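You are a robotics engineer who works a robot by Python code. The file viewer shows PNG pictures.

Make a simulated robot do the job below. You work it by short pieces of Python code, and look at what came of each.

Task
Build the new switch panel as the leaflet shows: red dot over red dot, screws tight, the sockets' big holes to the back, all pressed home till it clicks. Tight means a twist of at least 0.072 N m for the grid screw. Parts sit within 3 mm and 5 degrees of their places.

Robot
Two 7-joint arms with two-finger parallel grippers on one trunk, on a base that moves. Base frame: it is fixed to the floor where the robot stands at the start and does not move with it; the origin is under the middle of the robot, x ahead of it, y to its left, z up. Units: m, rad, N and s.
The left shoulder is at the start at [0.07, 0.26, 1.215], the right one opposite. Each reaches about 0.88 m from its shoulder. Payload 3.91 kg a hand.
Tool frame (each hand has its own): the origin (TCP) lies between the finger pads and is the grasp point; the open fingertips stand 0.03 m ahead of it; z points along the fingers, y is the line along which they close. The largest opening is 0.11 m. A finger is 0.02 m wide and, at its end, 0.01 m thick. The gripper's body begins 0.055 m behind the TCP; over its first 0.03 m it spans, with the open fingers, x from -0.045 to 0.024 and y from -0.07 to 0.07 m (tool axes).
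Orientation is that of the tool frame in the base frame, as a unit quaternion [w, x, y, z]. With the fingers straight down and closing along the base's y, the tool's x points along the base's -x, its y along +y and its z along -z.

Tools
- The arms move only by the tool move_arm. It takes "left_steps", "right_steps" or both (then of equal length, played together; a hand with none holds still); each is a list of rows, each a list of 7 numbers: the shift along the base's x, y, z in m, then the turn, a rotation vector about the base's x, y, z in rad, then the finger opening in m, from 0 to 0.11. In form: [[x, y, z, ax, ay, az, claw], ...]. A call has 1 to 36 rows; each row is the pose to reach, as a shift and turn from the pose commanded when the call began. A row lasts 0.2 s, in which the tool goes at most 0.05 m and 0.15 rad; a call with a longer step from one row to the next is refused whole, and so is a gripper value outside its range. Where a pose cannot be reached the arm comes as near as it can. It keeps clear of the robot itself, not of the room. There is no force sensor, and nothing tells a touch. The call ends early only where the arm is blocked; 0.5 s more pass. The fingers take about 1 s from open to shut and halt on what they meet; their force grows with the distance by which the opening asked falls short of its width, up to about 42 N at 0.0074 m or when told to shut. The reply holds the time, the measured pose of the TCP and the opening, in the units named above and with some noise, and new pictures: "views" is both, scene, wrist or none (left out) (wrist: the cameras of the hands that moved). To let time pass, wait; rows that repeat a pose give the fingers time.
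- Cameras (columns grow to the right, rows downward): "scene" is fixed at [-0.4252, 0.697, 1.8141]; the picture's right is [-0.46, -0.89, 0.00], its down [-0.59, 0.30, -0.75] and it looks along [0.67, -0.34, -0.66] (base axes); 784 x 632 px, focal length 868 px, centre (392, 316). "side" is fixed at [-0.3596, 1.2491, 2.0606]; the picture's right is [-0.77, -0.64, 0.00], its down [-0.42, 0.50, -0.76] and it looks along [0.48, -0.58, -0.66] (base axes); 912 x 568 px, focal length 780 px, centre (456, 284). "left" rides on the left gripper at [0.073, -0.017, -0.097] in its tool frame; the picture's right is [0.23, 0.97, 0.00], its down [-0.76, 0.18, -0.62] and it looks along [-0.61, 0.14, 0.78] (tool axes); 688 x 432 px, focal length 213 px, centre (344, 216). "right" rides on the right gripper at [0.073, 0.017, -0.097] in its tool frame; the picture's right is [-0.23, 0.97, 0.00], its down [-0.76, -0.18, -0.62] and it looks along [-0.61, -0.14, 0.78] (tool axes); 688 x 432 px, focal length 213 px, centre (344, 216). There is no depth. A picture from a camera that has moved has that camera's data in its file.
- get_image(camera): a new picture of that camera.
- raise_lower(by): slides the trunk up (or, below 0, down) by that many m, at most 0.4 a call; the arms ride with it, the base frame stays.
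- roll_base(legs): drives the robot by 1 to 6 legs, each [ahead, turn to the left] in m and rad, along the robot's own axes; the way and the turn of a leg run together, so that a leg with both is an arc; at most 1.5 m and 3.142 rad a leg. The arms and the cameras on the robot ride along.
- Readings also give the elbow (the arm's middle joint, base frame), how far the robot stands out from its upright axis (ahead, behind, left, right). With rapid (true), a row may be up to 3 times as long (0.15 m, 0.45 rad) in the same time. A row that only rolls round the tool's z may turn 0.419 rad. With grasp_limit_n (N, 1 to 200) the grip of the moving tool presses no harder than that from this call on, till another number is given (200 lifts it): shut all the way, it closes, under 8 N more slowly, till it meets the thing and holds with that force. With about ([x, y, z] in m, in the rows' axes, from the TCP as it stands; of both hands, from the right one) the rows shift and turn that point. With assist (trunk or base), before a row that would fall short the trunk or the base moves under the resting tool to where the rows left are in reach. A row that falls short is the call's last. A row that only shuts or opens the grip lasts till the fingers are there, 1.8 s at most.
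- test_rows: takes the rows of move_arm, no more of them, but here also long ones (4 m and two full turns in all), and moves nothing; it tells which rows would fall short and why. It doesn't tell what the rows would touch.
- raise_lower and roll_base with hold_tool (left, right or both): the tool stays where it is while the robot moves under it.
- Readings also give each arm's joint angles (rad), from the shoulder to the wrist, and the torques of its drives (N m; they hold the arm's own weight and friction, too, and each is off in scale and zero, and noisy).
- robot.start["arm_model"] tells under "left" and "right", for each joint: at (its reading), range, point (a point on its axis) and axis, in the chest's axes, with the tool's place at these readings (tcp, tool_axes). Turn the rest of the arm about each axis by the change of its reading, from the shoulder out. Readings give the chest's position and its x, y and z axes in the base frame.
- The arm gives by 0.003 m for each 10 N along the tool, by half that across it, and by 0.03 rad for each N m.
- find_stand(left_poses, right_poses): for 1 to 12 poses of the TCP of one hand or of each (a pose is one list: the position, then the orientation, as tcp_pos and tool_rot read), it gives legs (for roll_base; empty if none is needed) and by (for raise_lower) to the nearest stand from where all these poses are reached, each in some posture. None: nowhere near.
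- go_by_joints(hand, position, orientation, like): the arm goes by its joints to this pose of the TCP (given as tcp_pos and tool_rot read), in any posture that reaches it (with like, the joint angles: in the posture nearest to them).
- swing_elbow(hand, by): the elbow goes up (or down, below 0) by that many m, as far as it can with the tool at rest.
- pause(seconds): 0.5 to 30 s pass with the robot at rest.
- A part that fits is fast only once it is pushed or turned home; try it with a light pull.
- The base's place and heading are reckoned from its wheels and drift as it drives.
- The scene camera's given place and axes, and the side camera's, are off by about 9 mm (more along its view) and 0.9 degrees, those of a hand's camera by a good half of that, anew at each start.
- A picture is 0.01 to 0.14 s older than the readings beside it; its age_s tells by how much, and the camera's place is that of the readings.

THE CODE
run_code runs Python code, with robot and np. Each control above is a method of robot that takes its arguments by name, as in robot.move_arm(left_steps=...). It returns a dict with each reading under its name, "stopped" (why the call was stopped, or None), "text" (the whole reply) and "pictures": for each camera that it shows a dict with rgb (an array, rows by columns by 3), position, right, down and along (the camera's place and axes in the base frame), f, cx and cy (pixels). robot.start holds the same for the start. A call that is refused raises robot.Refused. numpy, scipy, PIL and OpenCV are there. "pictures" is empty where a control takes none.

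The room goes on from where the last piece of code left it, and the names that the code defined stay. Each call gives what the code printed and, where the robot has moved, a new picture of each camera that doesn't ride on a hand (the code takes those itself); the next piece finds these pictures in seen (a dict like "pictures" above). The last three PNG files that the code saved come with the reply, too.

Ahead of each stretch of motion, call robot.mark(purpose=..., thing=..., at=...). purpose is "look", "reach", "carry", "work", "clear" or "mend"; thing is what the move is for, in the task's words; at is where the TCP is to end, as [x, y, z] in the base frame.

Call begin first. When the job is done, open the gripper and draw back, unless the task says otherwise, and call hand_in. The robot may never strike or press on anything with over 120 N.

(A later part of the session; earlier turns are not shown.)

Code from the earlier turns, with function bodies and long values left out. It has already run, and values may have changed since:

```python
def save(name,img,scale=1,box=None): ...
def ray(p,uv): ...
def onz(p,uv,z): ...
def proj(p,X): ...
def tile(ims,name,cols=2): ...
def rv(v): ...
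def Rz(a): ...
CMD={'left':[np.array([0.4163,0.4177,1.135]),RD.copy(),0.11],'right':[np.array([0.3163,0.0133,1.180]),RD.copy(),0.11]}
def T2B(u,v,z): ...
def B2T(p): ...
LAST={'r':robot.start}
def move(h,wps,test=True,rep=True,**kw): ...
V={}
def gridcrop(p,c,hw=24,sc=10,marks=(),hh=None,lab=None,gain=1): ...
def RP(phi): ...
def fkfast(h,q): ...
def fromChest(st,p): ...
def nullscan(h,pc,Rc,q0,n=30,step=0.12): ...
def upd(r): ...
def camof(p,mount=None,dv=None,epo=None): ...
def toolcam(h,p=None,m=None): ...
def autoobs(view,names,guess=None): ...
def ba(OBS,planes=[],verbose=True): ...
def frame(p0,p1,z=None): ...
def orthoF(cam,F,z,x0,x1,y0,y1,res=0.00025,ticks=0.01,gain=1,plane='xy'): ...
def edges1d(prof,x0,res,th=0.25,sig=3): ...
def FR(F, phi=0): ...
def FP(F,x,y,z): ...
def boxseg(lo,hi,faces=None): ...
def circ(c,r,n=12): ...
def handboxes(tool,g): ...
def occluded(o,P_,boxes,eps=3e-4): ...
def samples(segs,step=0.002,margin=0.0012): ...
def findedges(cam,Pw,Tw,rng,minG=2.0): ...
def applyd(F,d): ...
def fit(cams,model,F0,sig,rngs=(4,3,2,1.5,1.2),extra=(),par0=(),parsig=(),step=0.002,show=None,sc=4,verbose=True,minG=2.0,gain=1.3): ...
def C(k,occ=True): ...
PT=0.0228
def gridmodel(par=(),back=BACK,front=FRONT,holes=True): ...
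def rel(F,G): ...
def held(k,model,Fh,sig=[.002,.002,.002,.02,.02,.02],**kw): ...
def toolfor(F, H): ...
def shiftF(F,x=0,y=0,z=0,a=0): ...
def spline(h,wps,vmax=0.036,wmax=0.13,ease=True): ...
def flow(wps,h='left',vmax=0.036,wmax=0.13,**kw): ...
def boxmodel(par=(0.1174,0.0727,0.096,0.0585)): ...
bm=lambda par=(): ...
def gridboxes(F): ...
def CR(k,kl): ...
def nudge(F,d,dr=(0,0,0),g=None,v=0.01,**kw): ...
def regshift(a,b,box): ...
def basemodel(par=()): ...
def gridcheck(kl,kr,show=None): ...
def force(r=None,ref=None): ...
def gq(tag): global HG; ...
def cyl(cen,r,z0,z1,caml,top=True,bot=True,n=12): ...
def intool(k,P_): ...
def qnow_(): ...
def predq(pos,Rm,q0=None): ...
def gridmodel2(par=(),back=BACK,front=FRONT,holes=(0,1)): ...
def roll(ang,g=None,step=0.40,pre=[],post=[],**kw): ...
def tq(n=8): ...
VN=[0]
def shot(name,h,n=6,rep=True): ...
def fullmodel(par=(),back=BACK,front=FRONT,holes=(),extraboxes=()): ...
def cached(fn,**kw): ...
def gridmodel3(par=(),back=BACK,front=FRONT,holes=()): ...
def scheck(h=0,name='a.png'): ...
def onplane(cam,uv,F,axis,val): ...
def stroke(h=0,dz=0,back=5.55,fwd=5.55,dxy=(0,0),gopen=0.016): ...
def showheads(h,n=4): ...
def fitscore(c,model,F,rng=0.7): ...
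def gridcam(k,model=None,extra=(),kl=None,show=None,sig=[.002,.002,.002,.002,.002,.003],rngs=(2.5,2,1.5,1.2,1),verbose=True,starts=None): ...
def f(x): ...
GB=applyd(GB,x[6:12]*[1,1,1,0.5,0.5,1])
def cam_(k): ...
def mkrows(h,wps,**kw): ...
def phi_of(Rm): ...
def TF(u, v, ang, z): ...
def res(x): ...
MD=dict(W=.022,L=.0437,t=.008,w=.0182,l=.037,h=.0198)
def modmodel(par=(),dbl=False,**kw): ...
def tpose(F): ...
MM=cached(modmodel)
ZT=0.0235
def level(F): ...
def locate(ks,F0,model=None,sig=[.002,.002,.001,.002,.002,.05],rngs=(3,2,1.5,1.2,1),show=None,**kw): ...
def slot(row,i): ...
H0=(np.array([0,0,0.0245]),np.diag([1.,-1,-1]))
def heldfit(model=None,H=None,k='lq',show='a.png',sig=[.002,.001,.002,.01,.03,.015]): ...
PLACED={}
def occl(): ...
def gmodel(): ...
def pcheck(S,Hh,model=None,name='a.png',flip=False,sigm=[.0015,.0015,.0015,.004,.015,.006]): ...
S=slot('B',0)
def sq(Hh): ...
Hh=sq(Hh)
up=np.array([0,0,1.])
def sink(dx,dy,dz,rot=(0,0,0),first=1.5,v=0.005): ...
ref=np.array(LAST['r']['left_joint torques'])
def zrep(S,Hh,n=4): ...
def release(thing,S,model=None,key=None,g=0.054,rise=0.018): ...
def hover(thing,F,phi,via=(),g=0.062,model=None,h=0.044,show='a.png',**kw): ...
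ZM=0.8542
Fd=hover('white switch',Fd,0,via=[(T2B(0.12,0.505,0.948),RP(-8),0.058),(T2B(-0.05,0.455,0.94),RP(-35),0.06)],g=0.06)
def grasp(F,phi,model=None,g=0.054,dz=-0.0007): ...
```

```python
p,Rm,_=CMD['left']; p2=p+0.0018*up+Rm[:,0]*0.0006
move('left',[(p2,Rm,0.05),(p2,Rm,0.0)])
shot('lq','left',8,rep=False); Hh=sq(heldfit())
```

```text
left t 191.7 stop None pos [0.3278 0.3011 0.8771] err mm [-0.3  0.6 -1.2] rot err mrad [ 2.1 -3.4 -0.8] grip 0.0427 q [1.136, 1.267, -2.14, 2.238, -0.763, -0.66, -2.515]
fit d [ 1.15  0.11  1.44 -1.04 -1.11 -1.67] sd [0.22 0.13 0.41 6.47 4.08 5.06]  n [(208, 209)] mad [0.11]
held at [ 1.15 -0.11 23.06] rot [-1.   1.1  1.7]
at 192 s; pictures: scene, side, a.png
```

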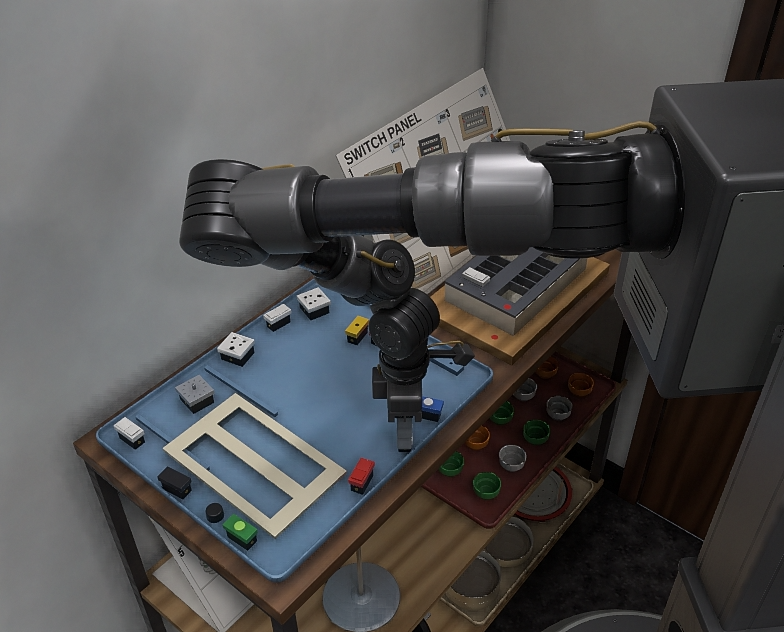

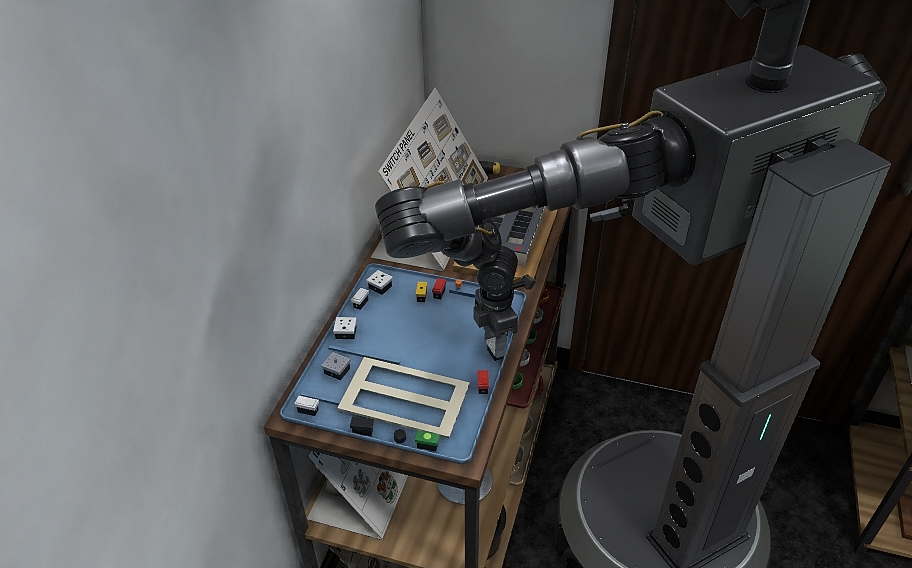

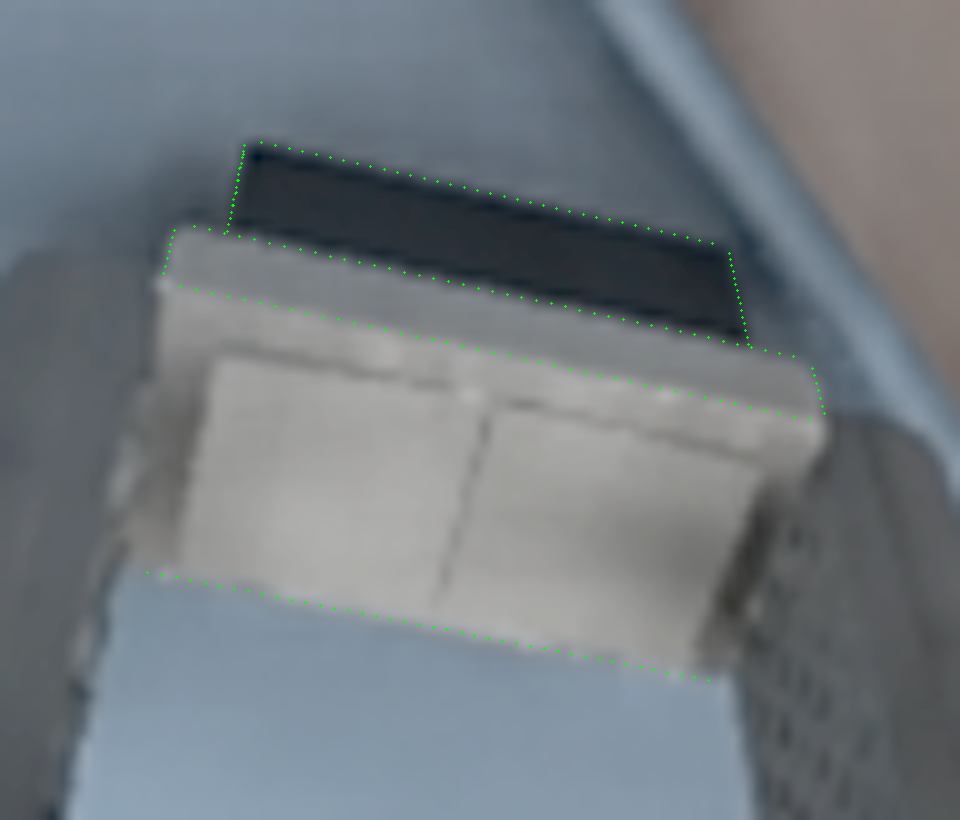

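```python
def carry(thing,S,Hh,via,model=None,flip=False,bias=(0.4,0.4),lift=0.032,over=0.020,**kw):
    global ref
    S2=(S[0],S[1]@Rz(180)) if flip else S
    pt,Rt=toolfor(S2,Hh); p,Rm,g=CMD['left']; robot.mark(purpose='carry',thing=thing,at=[float(x) for x in pt])
    pt=pt+GB[1]@np.array([bias[0],bias[1],0])*1e-3
    wps=[(p+lift*up,Rm,0.0,0.02)]+[(a,b,0.0) for a,b in via]+[(pt+(MD['h']+over)*up,Rt,0.0),(pt+(MD['h']+0.0035)*up,Rt,0.0,0.009)]
    r=flow(wps,**kw); ref=np.array(r['left_joint torques']); print('elbow',B2T(r['left_elbow']))
    return pcheck(S,Hh,model,flip=flip)
def winview(S,o,dbl=False,name='b.png'):
    cl,cr=o['cl'],o['cr']; hw=.0103+dbl*PT/2
    wx=[FP(S,sx*hw,sy*.0195,-MD['t']) for sx in(-1,1) for sy in(-1,1)]
    tile([gridcrop(V['lq'],(344,178),44,10,[proj(cl,m) for m in wx],hh=36,gain=2.0),gridcrop(V['rq'],proj(cr,S[0]),29,15,[proj(cr,m) for m in wx],hh=24,gain=2.0)],name,2)
S=slot('B',1)
o=carry('white switch',S,Hh,[(T2B(-0.08,0.45,0.938),RP(-40)),(T2B(0.11,0.508,0.968),RP(-10))],lift=0.036)
winview(S,o)
```

```text
left t 195.2 stop None pos [0.5574 0.0237 0.9436] err mm [ 0.7  0.4 -0.8] rot err mrad [-4.1 -1.9  2.3] grip 0.0427 q [1.442, 0.503, -1.871, 1.511, -1.197, -0.096, -1.354]
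elbow [-0.0176  0.5508  1.2989]
lq grid seen at [ 0.25  0.78 -0.47  0.86 -0.21 -0.46] score 528
rq grid seen at [-0.66  0.24  0.4  -2.63 -0.15 -1.57] score 822
fit d [ -0.15   0.1    0.09  -1.2  -16.24  -1.96] sd [0.11 0.1  0.18 3.49 4.11 3.41]  n [(208, 209), (190, 192)] mad [0.2, 0.22]
via hand [ 0.44  0.04 23.4 ] | both: top [ 0.29  0.14 23.49] bottom [0.9 0.1] rot [ -1.2 -21.3  -2.5] | cmd [ 0.42  0.41 23.2 ] F [0. 0. 0.]
at 195 s; pictures: scene, side, a.png, b.png
```

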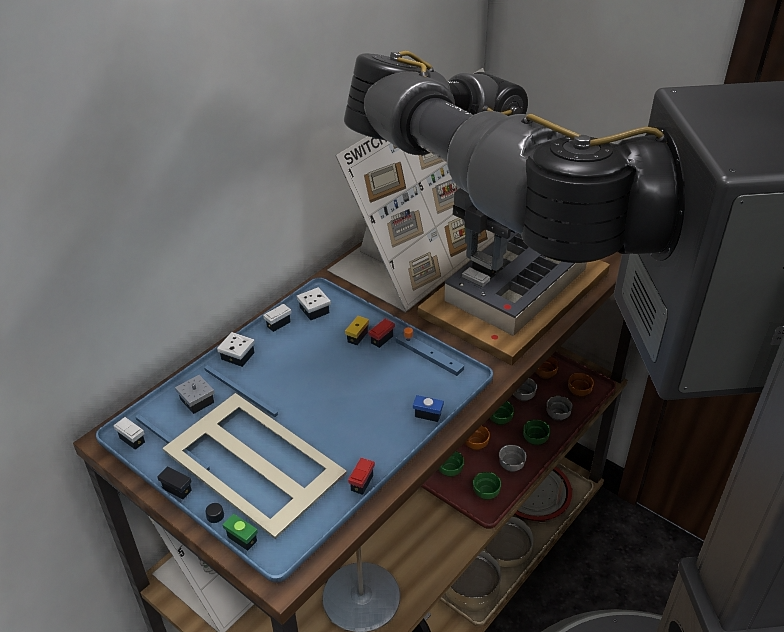

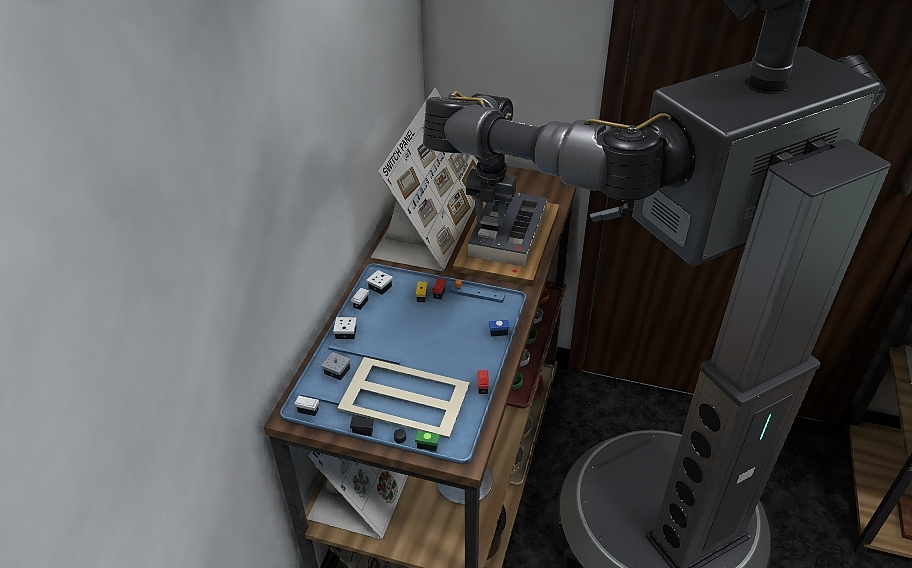

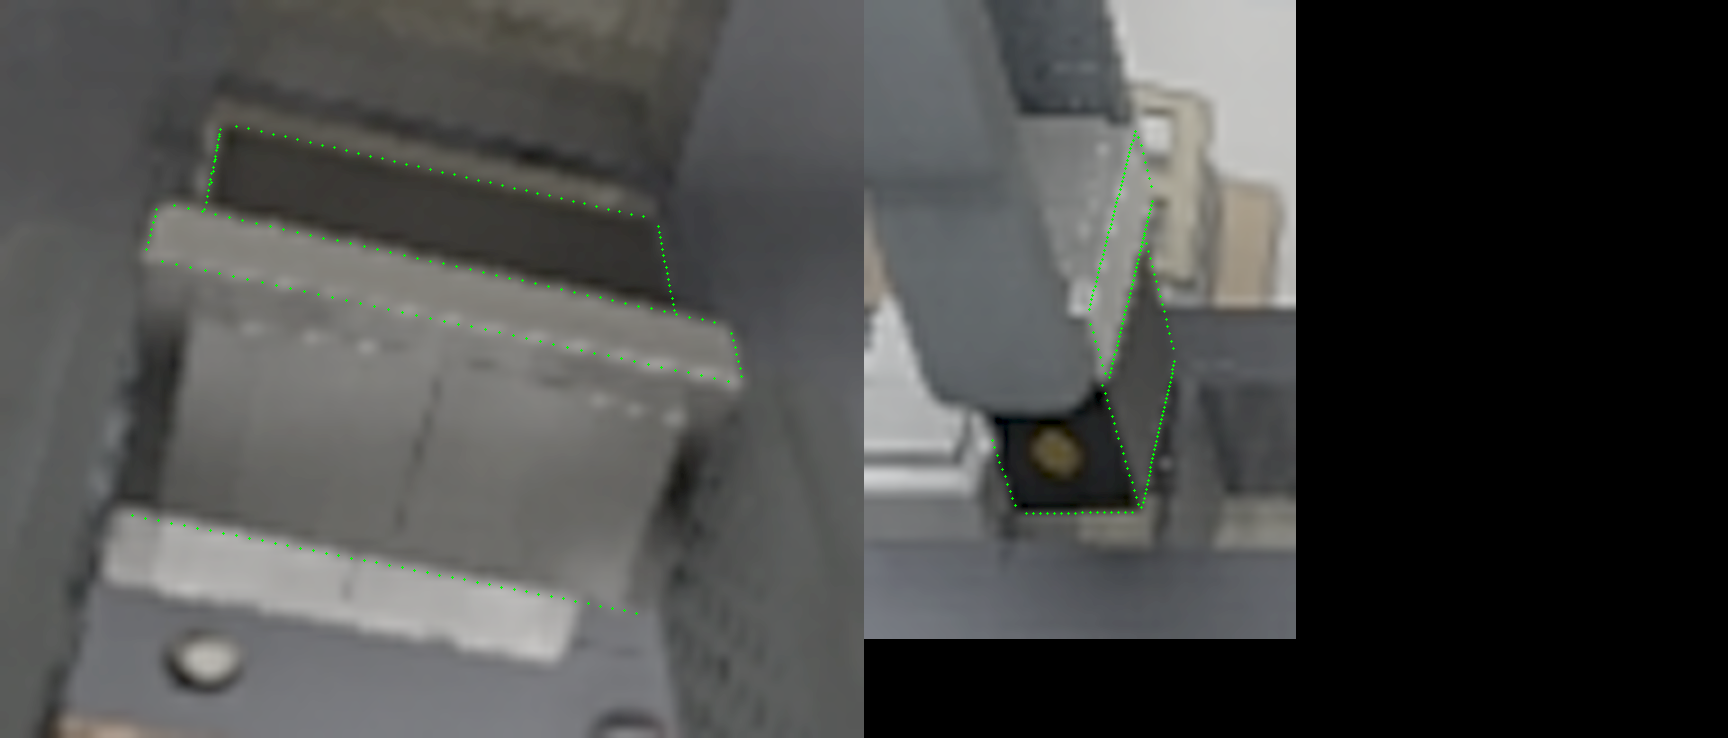

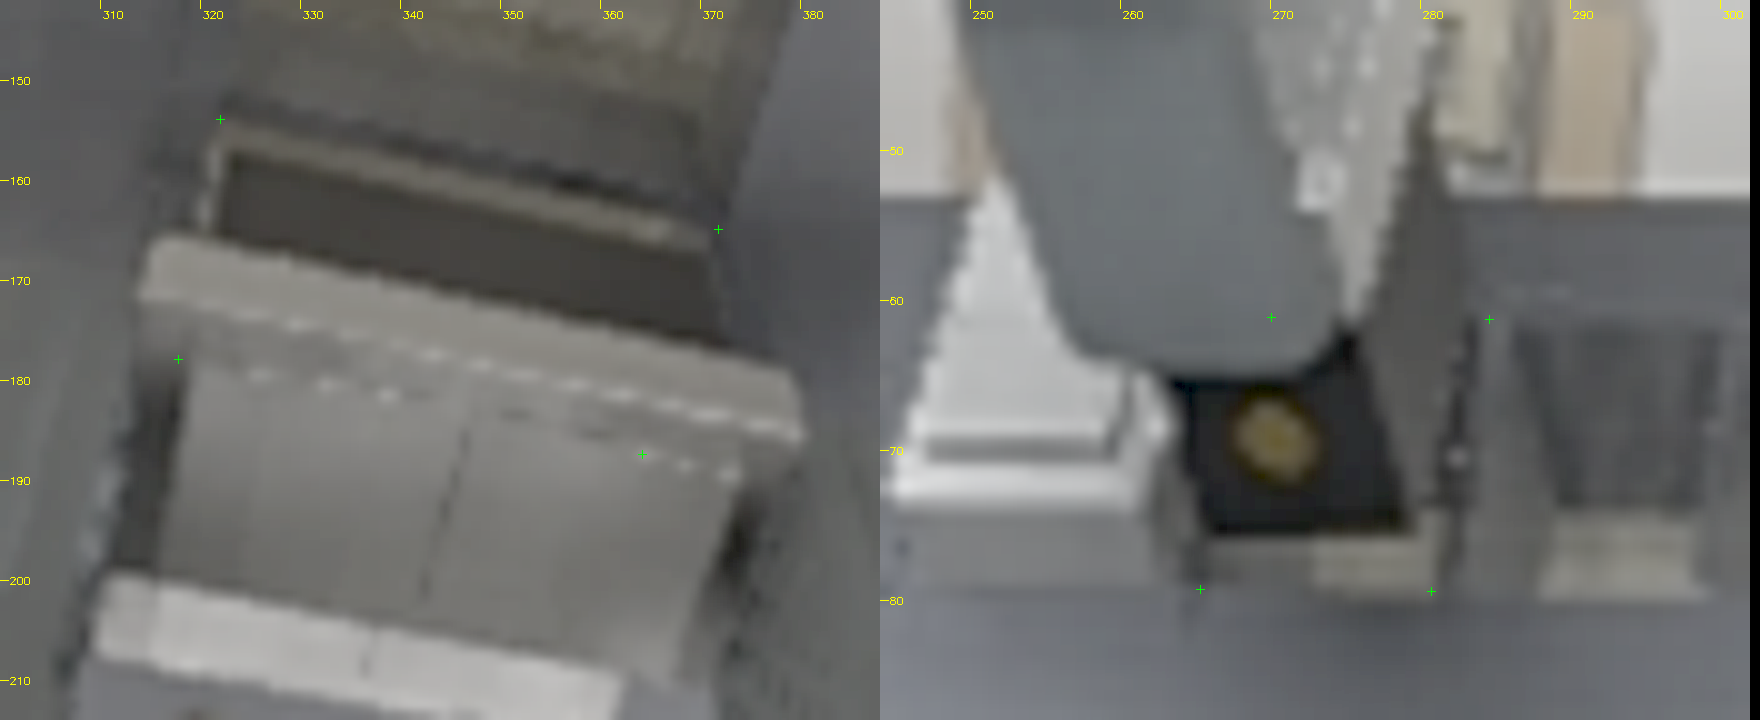

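```python
def cmdz(S,Hh):
    pc,Rc,g=CMD['left']; return (GB[1].T@(pc+Rc@Hh[0]-S[0])*1e3)[2]
def insert(thing,S,Hh,dx,dy,rot=(0,0,0),press=-9,stop=5.5):
    global ref
    sink(dx,dy,cmdz(S,Hh)-stop,rot=rot,v=0.006); z=zrep(S,Hh)
    if z[0]-z[1]>3.0 or z[2]>8: raise Exception('meets something')
    ref=ref+(np.array(LAST['r']['left_joint torques'])-ref)*0.7
    presshome(thing,S,Hh,press)
def presshome(thing,S,Hh,press=-9,pull=2.8):
    robot.mark(purpose='work',thing=thing,at=[float(x) for x in toolfor((S[0],CMD['left'][1]@Hh[1]),Hh)[0]])
    nudge(GB,(0,0,press-cmdz(S,Hh)),v=0.005,rep=False); z=zrep(S,Hh,6); k1='lq%d'%VN[0]
    if z[0]>1.2: raise Exception('not home')
    nudge(GB,(0,0,pull-cmdz(S,Hh)),v=0.007,rep=False); z2=zrep(S,Hh,6)
    tile([gridcrop(V[k1],(344,185),44,10,hh=36,gain=1.8,lab='pressed'),gridcrop(V['lq'],(344,185),44,10,hh=36,gain=1.8,lab='pulled')],'a.png',2)
insert('white switch',S,Hh,-0.15,0.0)
```

```text
left t 196.3 stop None pos [0.5557 0.0236 0.9267] err mm [-1.   0.2  0. ] rot err mrad [ 4.2 -0.3  4. ] grip 0.0427 q [1.41, 0.489, -1.881, 1.475, -1.175, -0.105, -1.374]
  top read [0.19 0.01 6.26] cmd [0.27 0.41 5.5 ] F [0.2 2.6 4. ] w 0.0427
  top read [-0.22  0.38  0.1 ] cmd [ 0.27  0.41 -9.  ] F [ 1.   2.6 13.3] w 0.0427
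  top read [-0.34  0.5  -0.48] cmd [0.27 0.41 2.8 ] F [-0.2 -2.1 -9.2] w 0.0427
at 198 s; pictures: scene, side, a.png
```

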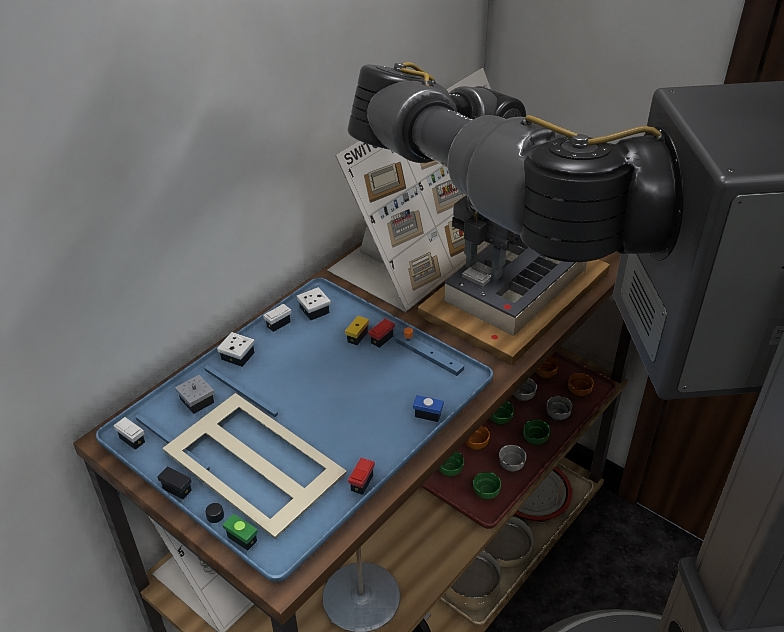

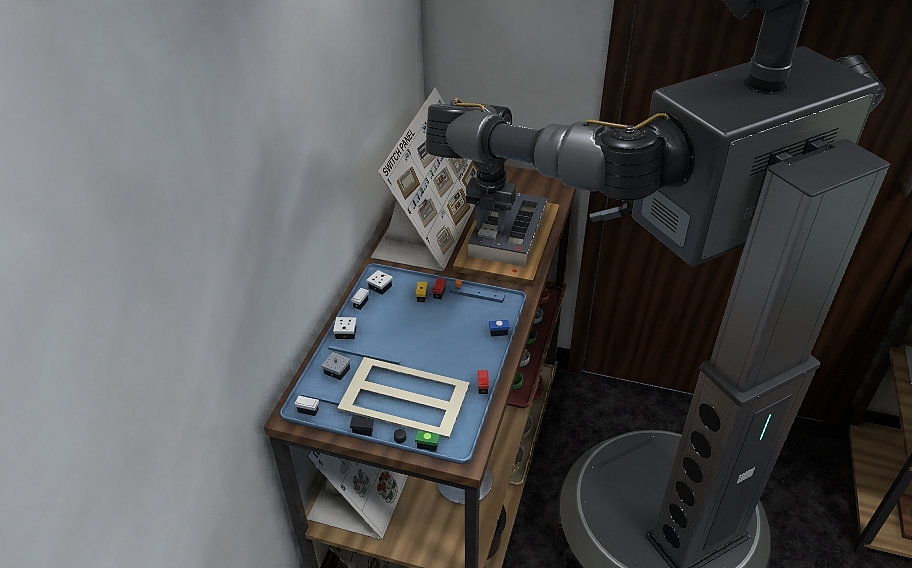

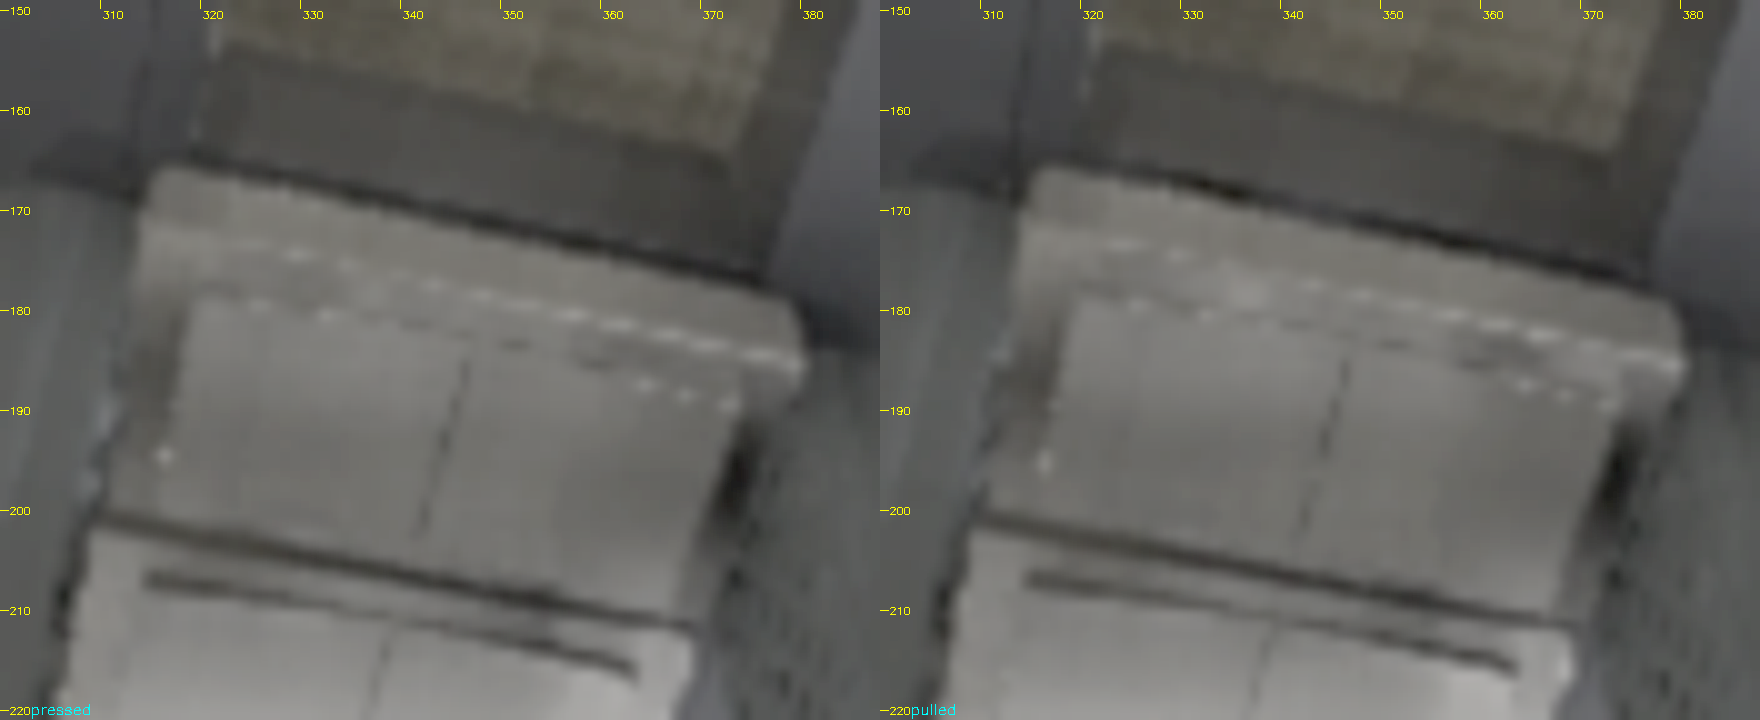

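```python
for nm,(u,v,ph) in dict(Wa=(-0.398,0.746,-1),Wa2=(-0.398,0.746,179),Wb=(-0.07,0.761,263),reg=(-0.281,0.731,261),black=(-0.416,0.618,188),blue=(-0.078,0.4276,202)).items():
    print(nm,np.round(predq(T2B(u,v,0.88),RP(ph)),2))
print([k for k in V if V[k].get('cam') in('scene','side')])
ims=[]
for k in ['lq21','lq12']:
    pass
print([(k,np.round(B2T(V[k]['tp'][0]),2).tolist(),round(phi_of(V[k]['tp'][1]))) for k in V if V[k].get('cam')=='left' and 'tp' in V[k]])
```

```text
Wa [ 1.    1.24 -2.08  0.61 -0.65  0.65 -2.62]
Wa2 [ 0.92  1.22 -1.91  0.53 -0.77  0.63  0.4 ]
Wb [ 1.35  0.85 -2.18  0.85 -0.85  0.35 -3.86]
reg [ 1.26  1.27 -2.12  1.03 -0.76  0.31 -4.15]
black [ 1.13  1.62 -2.18  1.36 -0.54  0.21 -5.51]
blue [ 1.23  1.06 -2.13  2.2  -0.91 -0.61 -4.14]
['scene0', 'side0', 'scene1', 'side1', 'scene2', 'side2', 'scene3', 'side3', 'scene4', 'side4']
[('left0', [-0.22, 0.55, 1.13], 246), ('l1', [-0.23, 0.52, 1.27], 247), ('l2', [-0.01, 0.56, 1.27], 225), ('l3', [-0.16, 0.59, 0.99], 360), ('l4', [-0.16, 0.59, 0.88], 360), ('l5', [-0.16, 0.59, 0.86], 359), ('l6', [-0.16, 0.59, 0.92], 360), ('l7', [0.15, 0.46, 0.94], 89), ('l8', [0.26, 0.46, 0.92], 89), ('l9', [0.26, 0.46, 0.92], 89), ('l10', [0.26, 0.45, 0.91], 89), ('l11', [0.26, 0.46, 0.9], 90), ('l12', [0.26, 0.46, 0.9], 90), ('l13', [0.26, 0.46, 0.9], 90), ('l14', [0.26, 0.46, 0.9], 90), ('lq', [0.2, 0.52, 0.92], 359), ('l15', [0.26, 0.46, 0.95], 89), ('l16', [0.03, 0.5, 0.88], 180), ('l17', [0.03, 0.5, 0.87], 180), ('l18', [0.03, 0.5, 0.87], 180), ('l19', [0.03, 0.5, 0.91], 180), ('l20', [0.15, 0.49, 0.94], 218), ('lq1', [0.15, 0.49, 0.92], 268), ('lq2', [0.15, 0.49, 0.92], 226), ('lq3', [0.15, 0.48, 0.92], 268), ('lq4', [0.15, 0.49, 0.92], 268), ('lq5', [0.15, 0.49, 0.92], 268), ('lq6', [0.15, 0.49, 0.92],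 268), ('lq7', [0.15, 0.49, 0.92], 268), ('lq8', [0.15, 0.48, 0.92], 268), ('lq9', [0.15, 0.49, 0.92], 268), ('l21', [0.03, 0.46, 0.88], 60), ('lq10', [0.03, 0.46, 0.87], 60), ('lq11', [0.03, 0.46, 0.91], 60), ('lq12', [0.36, 0.48, 0.94], 244), ('lq13', [0.36, 0.48, 0.93], 244), ('lq14', [0.37, 0.48, 0.92], 244), ('lq15', [0.37, 0.48, 0.92], 298), ('lq16', [0.37, 0.48, 0.92], 292), ('lq17', [0.37, 0.48, 0.92], 286), ('lq18', [0.37, 0.48, 0.92], 283), ('lq19', [0.37, 0.48, 0.92], 283), ('lq20', [0.36, 0.48, 0.92], 283), ('lq21', [-0.03, 0.52, 0.9], 314), ('lq22', [-0.02, 0.52, 0.88], 317), ('lq23', [-0.03, 0.52, 0.88], 317), ('lq24', [0.18, 0.52, 0.95], 359), ('lq25', [0.18, 0.52, 0.93], 360), ('lq26', [0.18, 0.52, 0.93], 360), ('lq27', [0.18, 0.52, 0.92], 360), ('lq28', [0.18, 0.52, 0.92], 360), ('lq29', [0.18, 0.52, 0.92], 360), ('lq30', [0.18, 0.52, 0.92], 360), ('lq31', [0.18, 0.52, 0.92], 360), ('lq32', [-0.15, 0.42, 0.9], 309), ('lq33', [-0.14, 0.42, 0.88], 309), ('lq34', [-0.14, 0.42, 0.88], 309), ('lq35', [0.2, 0.52, 0.94], 359), ('lq36', [0.2, 0.52, 0.93], 359), ('lq37', [0.2, 0.52, 0.92], 359), ('lq38', [0.2, 0.52, 0.92], 359)]
at 198 s; pictures: none, as the robot has not moved
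```

```python
shot('sc','scene',6); shot('sd','side',6)
tile([gridcrop(V['sc'],(486,40),30,8,hh=40),gridcrop(V['sd'],(424,50),30,8,hh=48),gridcrop(V['sc'],(110,430),50,6,hh=60,gain=1.4),gridcrop(V['sd'],(285,450),50,6,hh=60,gain=1.4)],'a.png',4)
cs,cd=cam_('sc'),cam_('sd')
def vline(c,uv):
    o,d=ray(c,uv); return B2T(o)[:2],(B2T(o+d)-B2T(o))[:2]
for a,b in(((488,10),(421.5,10)),((485,55),(423.5,70))):
    (o1,d1),(o2,d2)=vline(cs,a),vline(cd,b); s=np.linalg.solve(np.array([d1,-d2]).T,o2-o1); print(o1+d1*s[0],o1,o2)
print(B2T(onz(cs,(74,443),0.823)),B2T(onz(cd,(264,428),0.823)))
```

```text
[0.6258 0.8231] [-0.817  -0.1148] [-1.2892  0.165 ]
[0.628  0.8249] [-0.817  -0.1148] [-1.2892  0.165 ]
[-0.4566  0.8135  0.823 ] [-0.4615  0.8145  0.823 ]
at 198 s; pictures: none, as the robot has not moved
```

```python
release('white switch',S,key=('B',1))
Fa=TF(-0.398,0.746,89,ZM)
robot.mark(purpose='reach',thing='white switch',at=[float(x) for x in Fa[0]+ZT*up])
Rg=FR(Fa,0); off=T2B(0,-0.005,0)
r=flow([(T2B(0.13,0.522,0.95),RP(-0.5),0.058),(T2B(-0.12,0.58,0.95),RP(-1),0.06),(Fa[0]+off+0.062*up,Rg,0.064),(Fa[0]+off+0.046*up,Rg,0.064,0.012)],vmax=0.042)
shot('lq','left',8); Fa=locate(['lq'],Fa,sig=[.003,.003,.001,.002,.002,.06],rngs=(4,3,2,1.5,1.2,1),show='a.png'); save('b.png',V['lq'],1.5)
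print('elbow',B2T(r['left_elbow']))
```

```text
left t 204.6 stop None pos [0.5216 0.6603 0.9004] err mm [ 0.8 -0.2  0.2] rot err mrad [0.  0.  1.5] grip 0.0637 q [1.115, 1.311, -2.124, 0.723, -0.702, 0.585, -2.642]
lq tool-cmd mm [ 0.93 -0.07  0.52] mrad [-0.5 -0.9  0.2] meas-cam [-0.34 -0.18 -0.63]
fit d [-0.19  0.9   0.17  0.15 -0.48 31.96] sd [0.19 0.09 0.39 1.96 1.85 4.27]  n [(245, 245)] mad [0.13]
pose ([-0.3982, 0.7469, 0.8544], 90.83)
elbow [-0.3265  0.5306  1.2879]
at 205 s; pictures: scene, side, a.png, b.png
```

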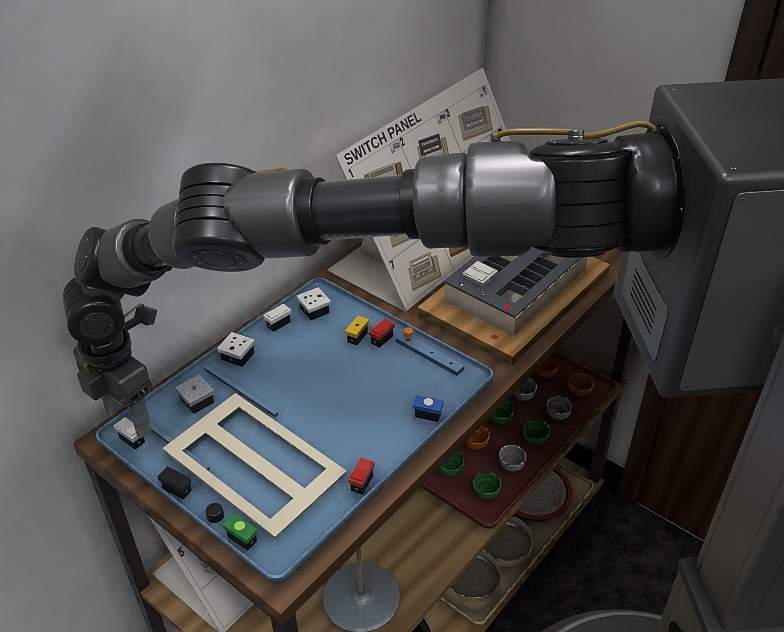

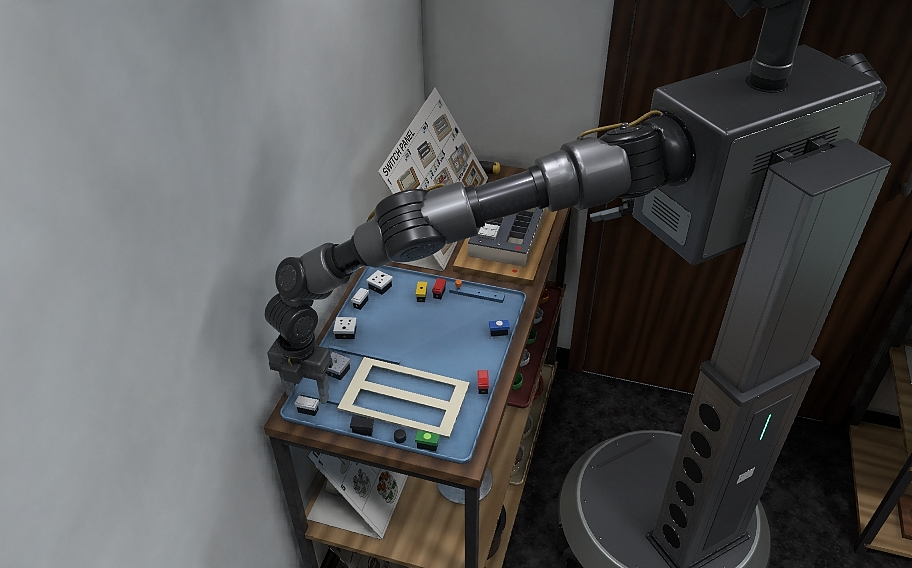

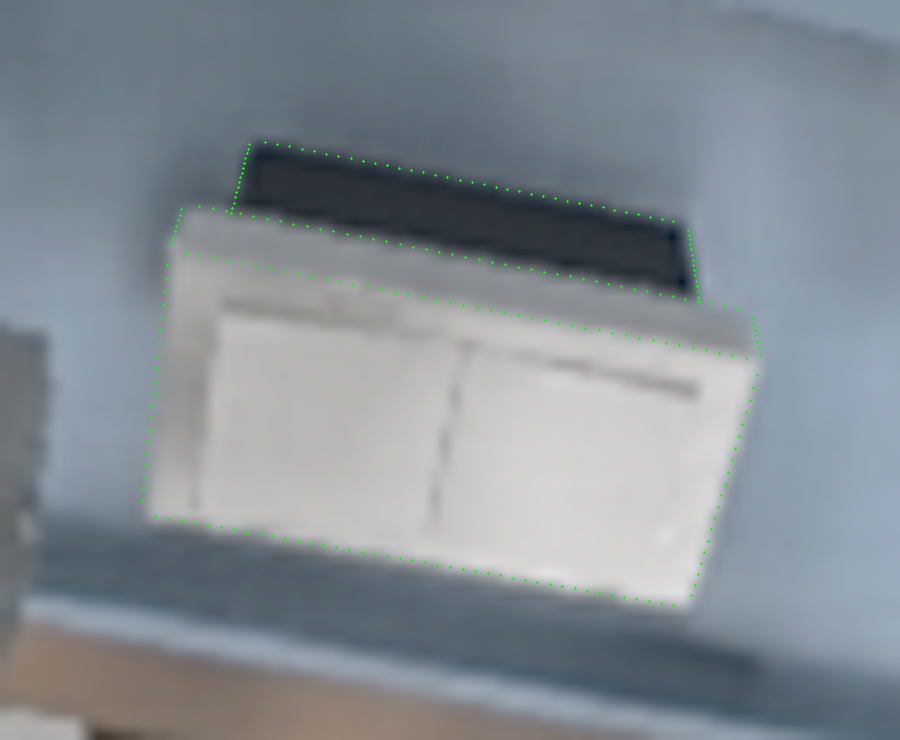

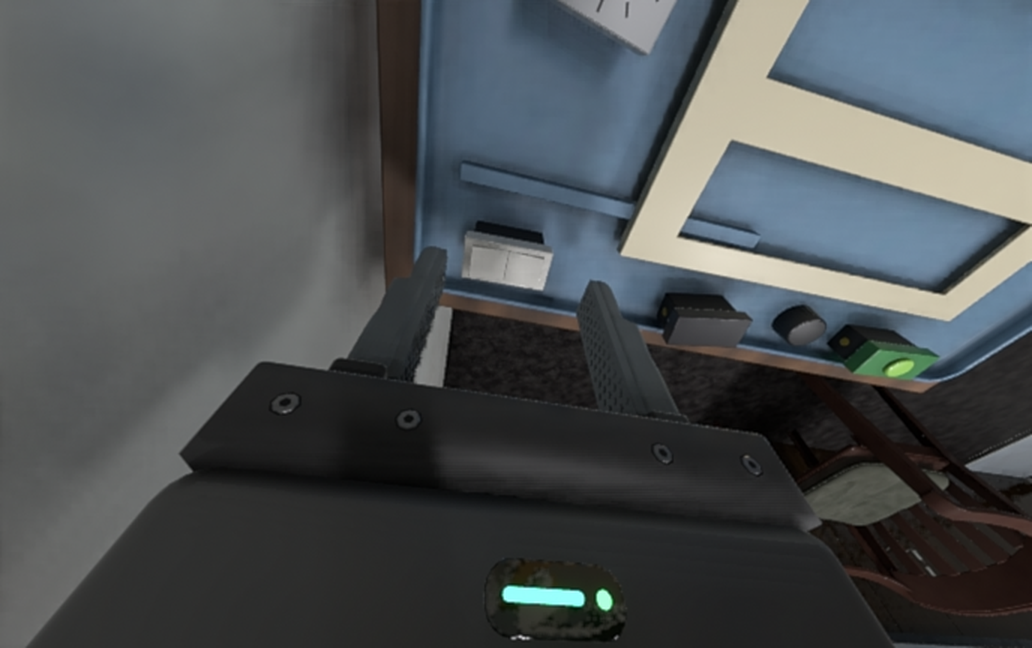

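```python
def grasp(F,phi,model=None,g=0.054,off=np.zeros(3),tilt=0,zt=0.0238,ylim=2.5):
    e=V['lq']['tp'][0]-CMD['left'][0]; Rg=FR(F,phi)@rv([0,np.radians(tilt),0])
    Hn=rv([0,-np.radians(tilt),0])@H0[1]
    move('left',[(F[0]+off-Rg[:,2]*zt+(-0.0008-0.85*e[2])*up,Rg,g,0.009)])
    shot('lq','left',6,rep=False); F2=locate(['lq'],F,model); t=intool('lq',F2[0])*1e3; print('in tool',np.round(t,2))
    if abs(t[0])>1.8 or abs(t[1])>ylim or abs(t[2]-zt*1e3-0.2)>1.6: raise Exception('off')
    return shut(model,t,Hn)
def shut(model,t,Hn=None):
    Hn=H0[1] if Hn is None else Hn
    p,Rm,_=CMD['left']; move('left',[(p,Rm,0.0)])
    shot('lq','left',8,rep=False); Hh=heldfit(model,H=(np.array([t[0],0,t[2]])*1e-3,Hn)); return sq(Hh)
Hh=grasp(Fa,0,off=T2B(0,-0.0015,0),g=0.056,ylim=3)
```

```text
left t 205.6 stop None pos [0.5264 0.6617 0.8773] err mm [ 1.6 -0.7  0.4] rot err mrad [-2.3  3.9  0.1] grip 0.0558 q [0.981, 1.229, -2.11, 0.588, -0.607, 0.679, -2.552]
fit d [-0.18 -0.26  0.22  0.1   0.06  1.95] sd [0.17 0.08 0.3  1.93 1.87 4.5 ]  n [(245, 252)] mad [0.13]
pose ([-0.3983, 0.7466, 0.8546], 90.94)
in tool [-0.61 -0.4  22.46]
left t 206.8 stop None pos [0.5257 0.6631 0.8765] err mm [ 0.9  0.7 -0.4] rot err mrad [-1.7  1.1  0.1] grip 0.0427 q [0.979, 1.223, -2.112, 0.578, -0.606, 0.686, -2.552]
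fit d [0.4  0.15 0.67 3.56 3.49 0.21] sd [0.24 0.18 0.39 7.89 5.42 5.77]  n [(192, 195)] mad [0.11]
held at [-0.21 -0.15 21.79] rot [ 3.6 -3.5 -0.2]
at 207 s; pictures: scene, side, a.png
```

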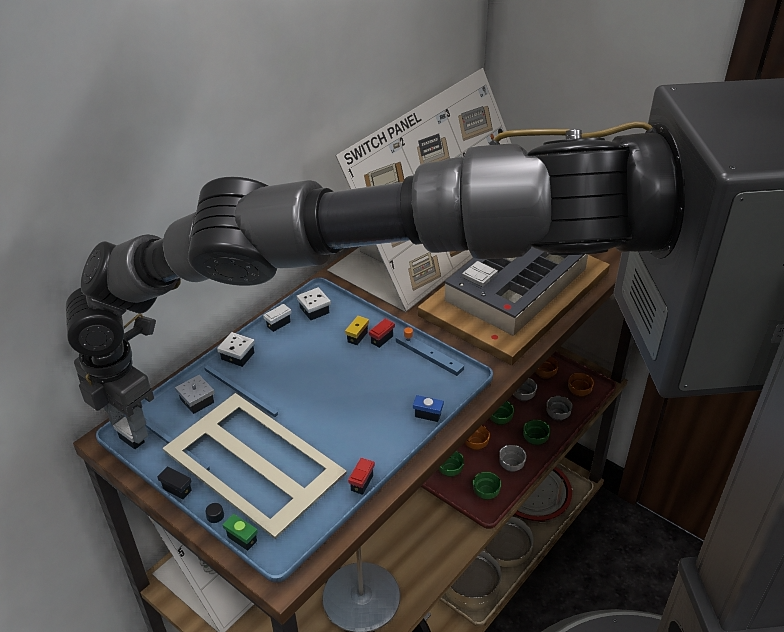

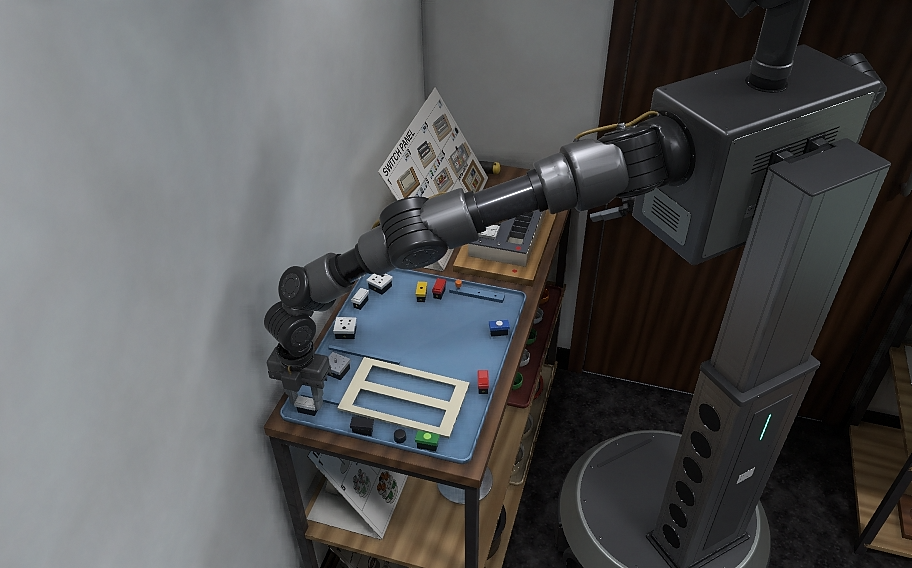

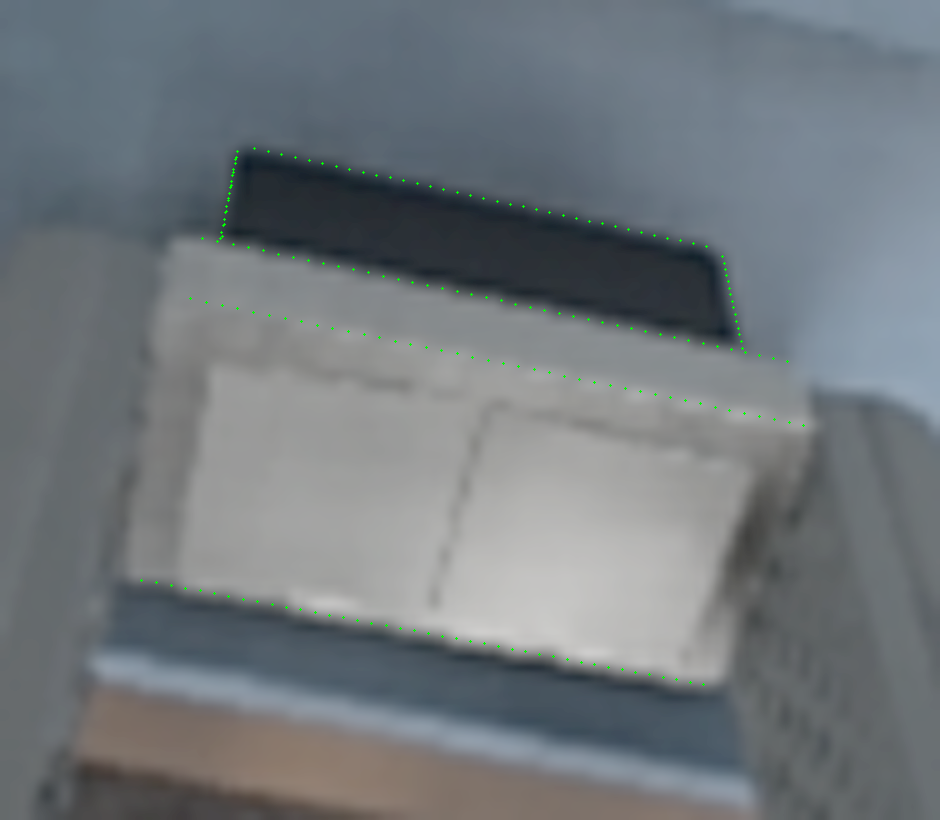

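```python
S=slot('B',2)
p,Rm,g=CMD['left']
o=carry('white switch',S,Hh,[(T2B(-0.34,0.70,0.935),RP(0.5)),(T2B(-0.10,0.575,0.958),RP(0)),(T2B(0.13,0.522,0.968),RP(-0.6))],lift=0.030,bias=(0.3,0.4),vmax=0.042)
winview(S,o)
```

```text
left t 211.7 stop None pos [0.567  0.0014 0.9432] err mm [0.9 0.2 0.1] rot err mrad [4.  2.1 5.1] grip 0.0427 q [1.435, 0.435, -1.869, 1.41, -1.197, -0.066, -1.379]
elbow [0.0094 0.5444 1.2983]
lq grid seen at [ 0.08  1.2  -1.14  0.99  1.47 -1.57] score 570
rq grid seen at [-0.47  0.32 -0.3  -2.79 -0.4  -2.  ] score 779
fit d [ -0.65   0.09  -1.22   0.2  -13.65   1.16] sd [0.12 0.15 0.2  3.76 4.31 3.65]  n [(192, 193), (157, 159)] mad [0.21, 0.23]
via hand [ 0.83  0.35 23.75] | both: top [ 0.18  0.44 22.54] bottom [0.55 0.44] rot [ -0.1 -13.1   5.2] | cmd [ 0.32  0.41 23.2 ] F [0. 0. 0.]
at 212 s; pictures: scene, side, a.png, b.png
```

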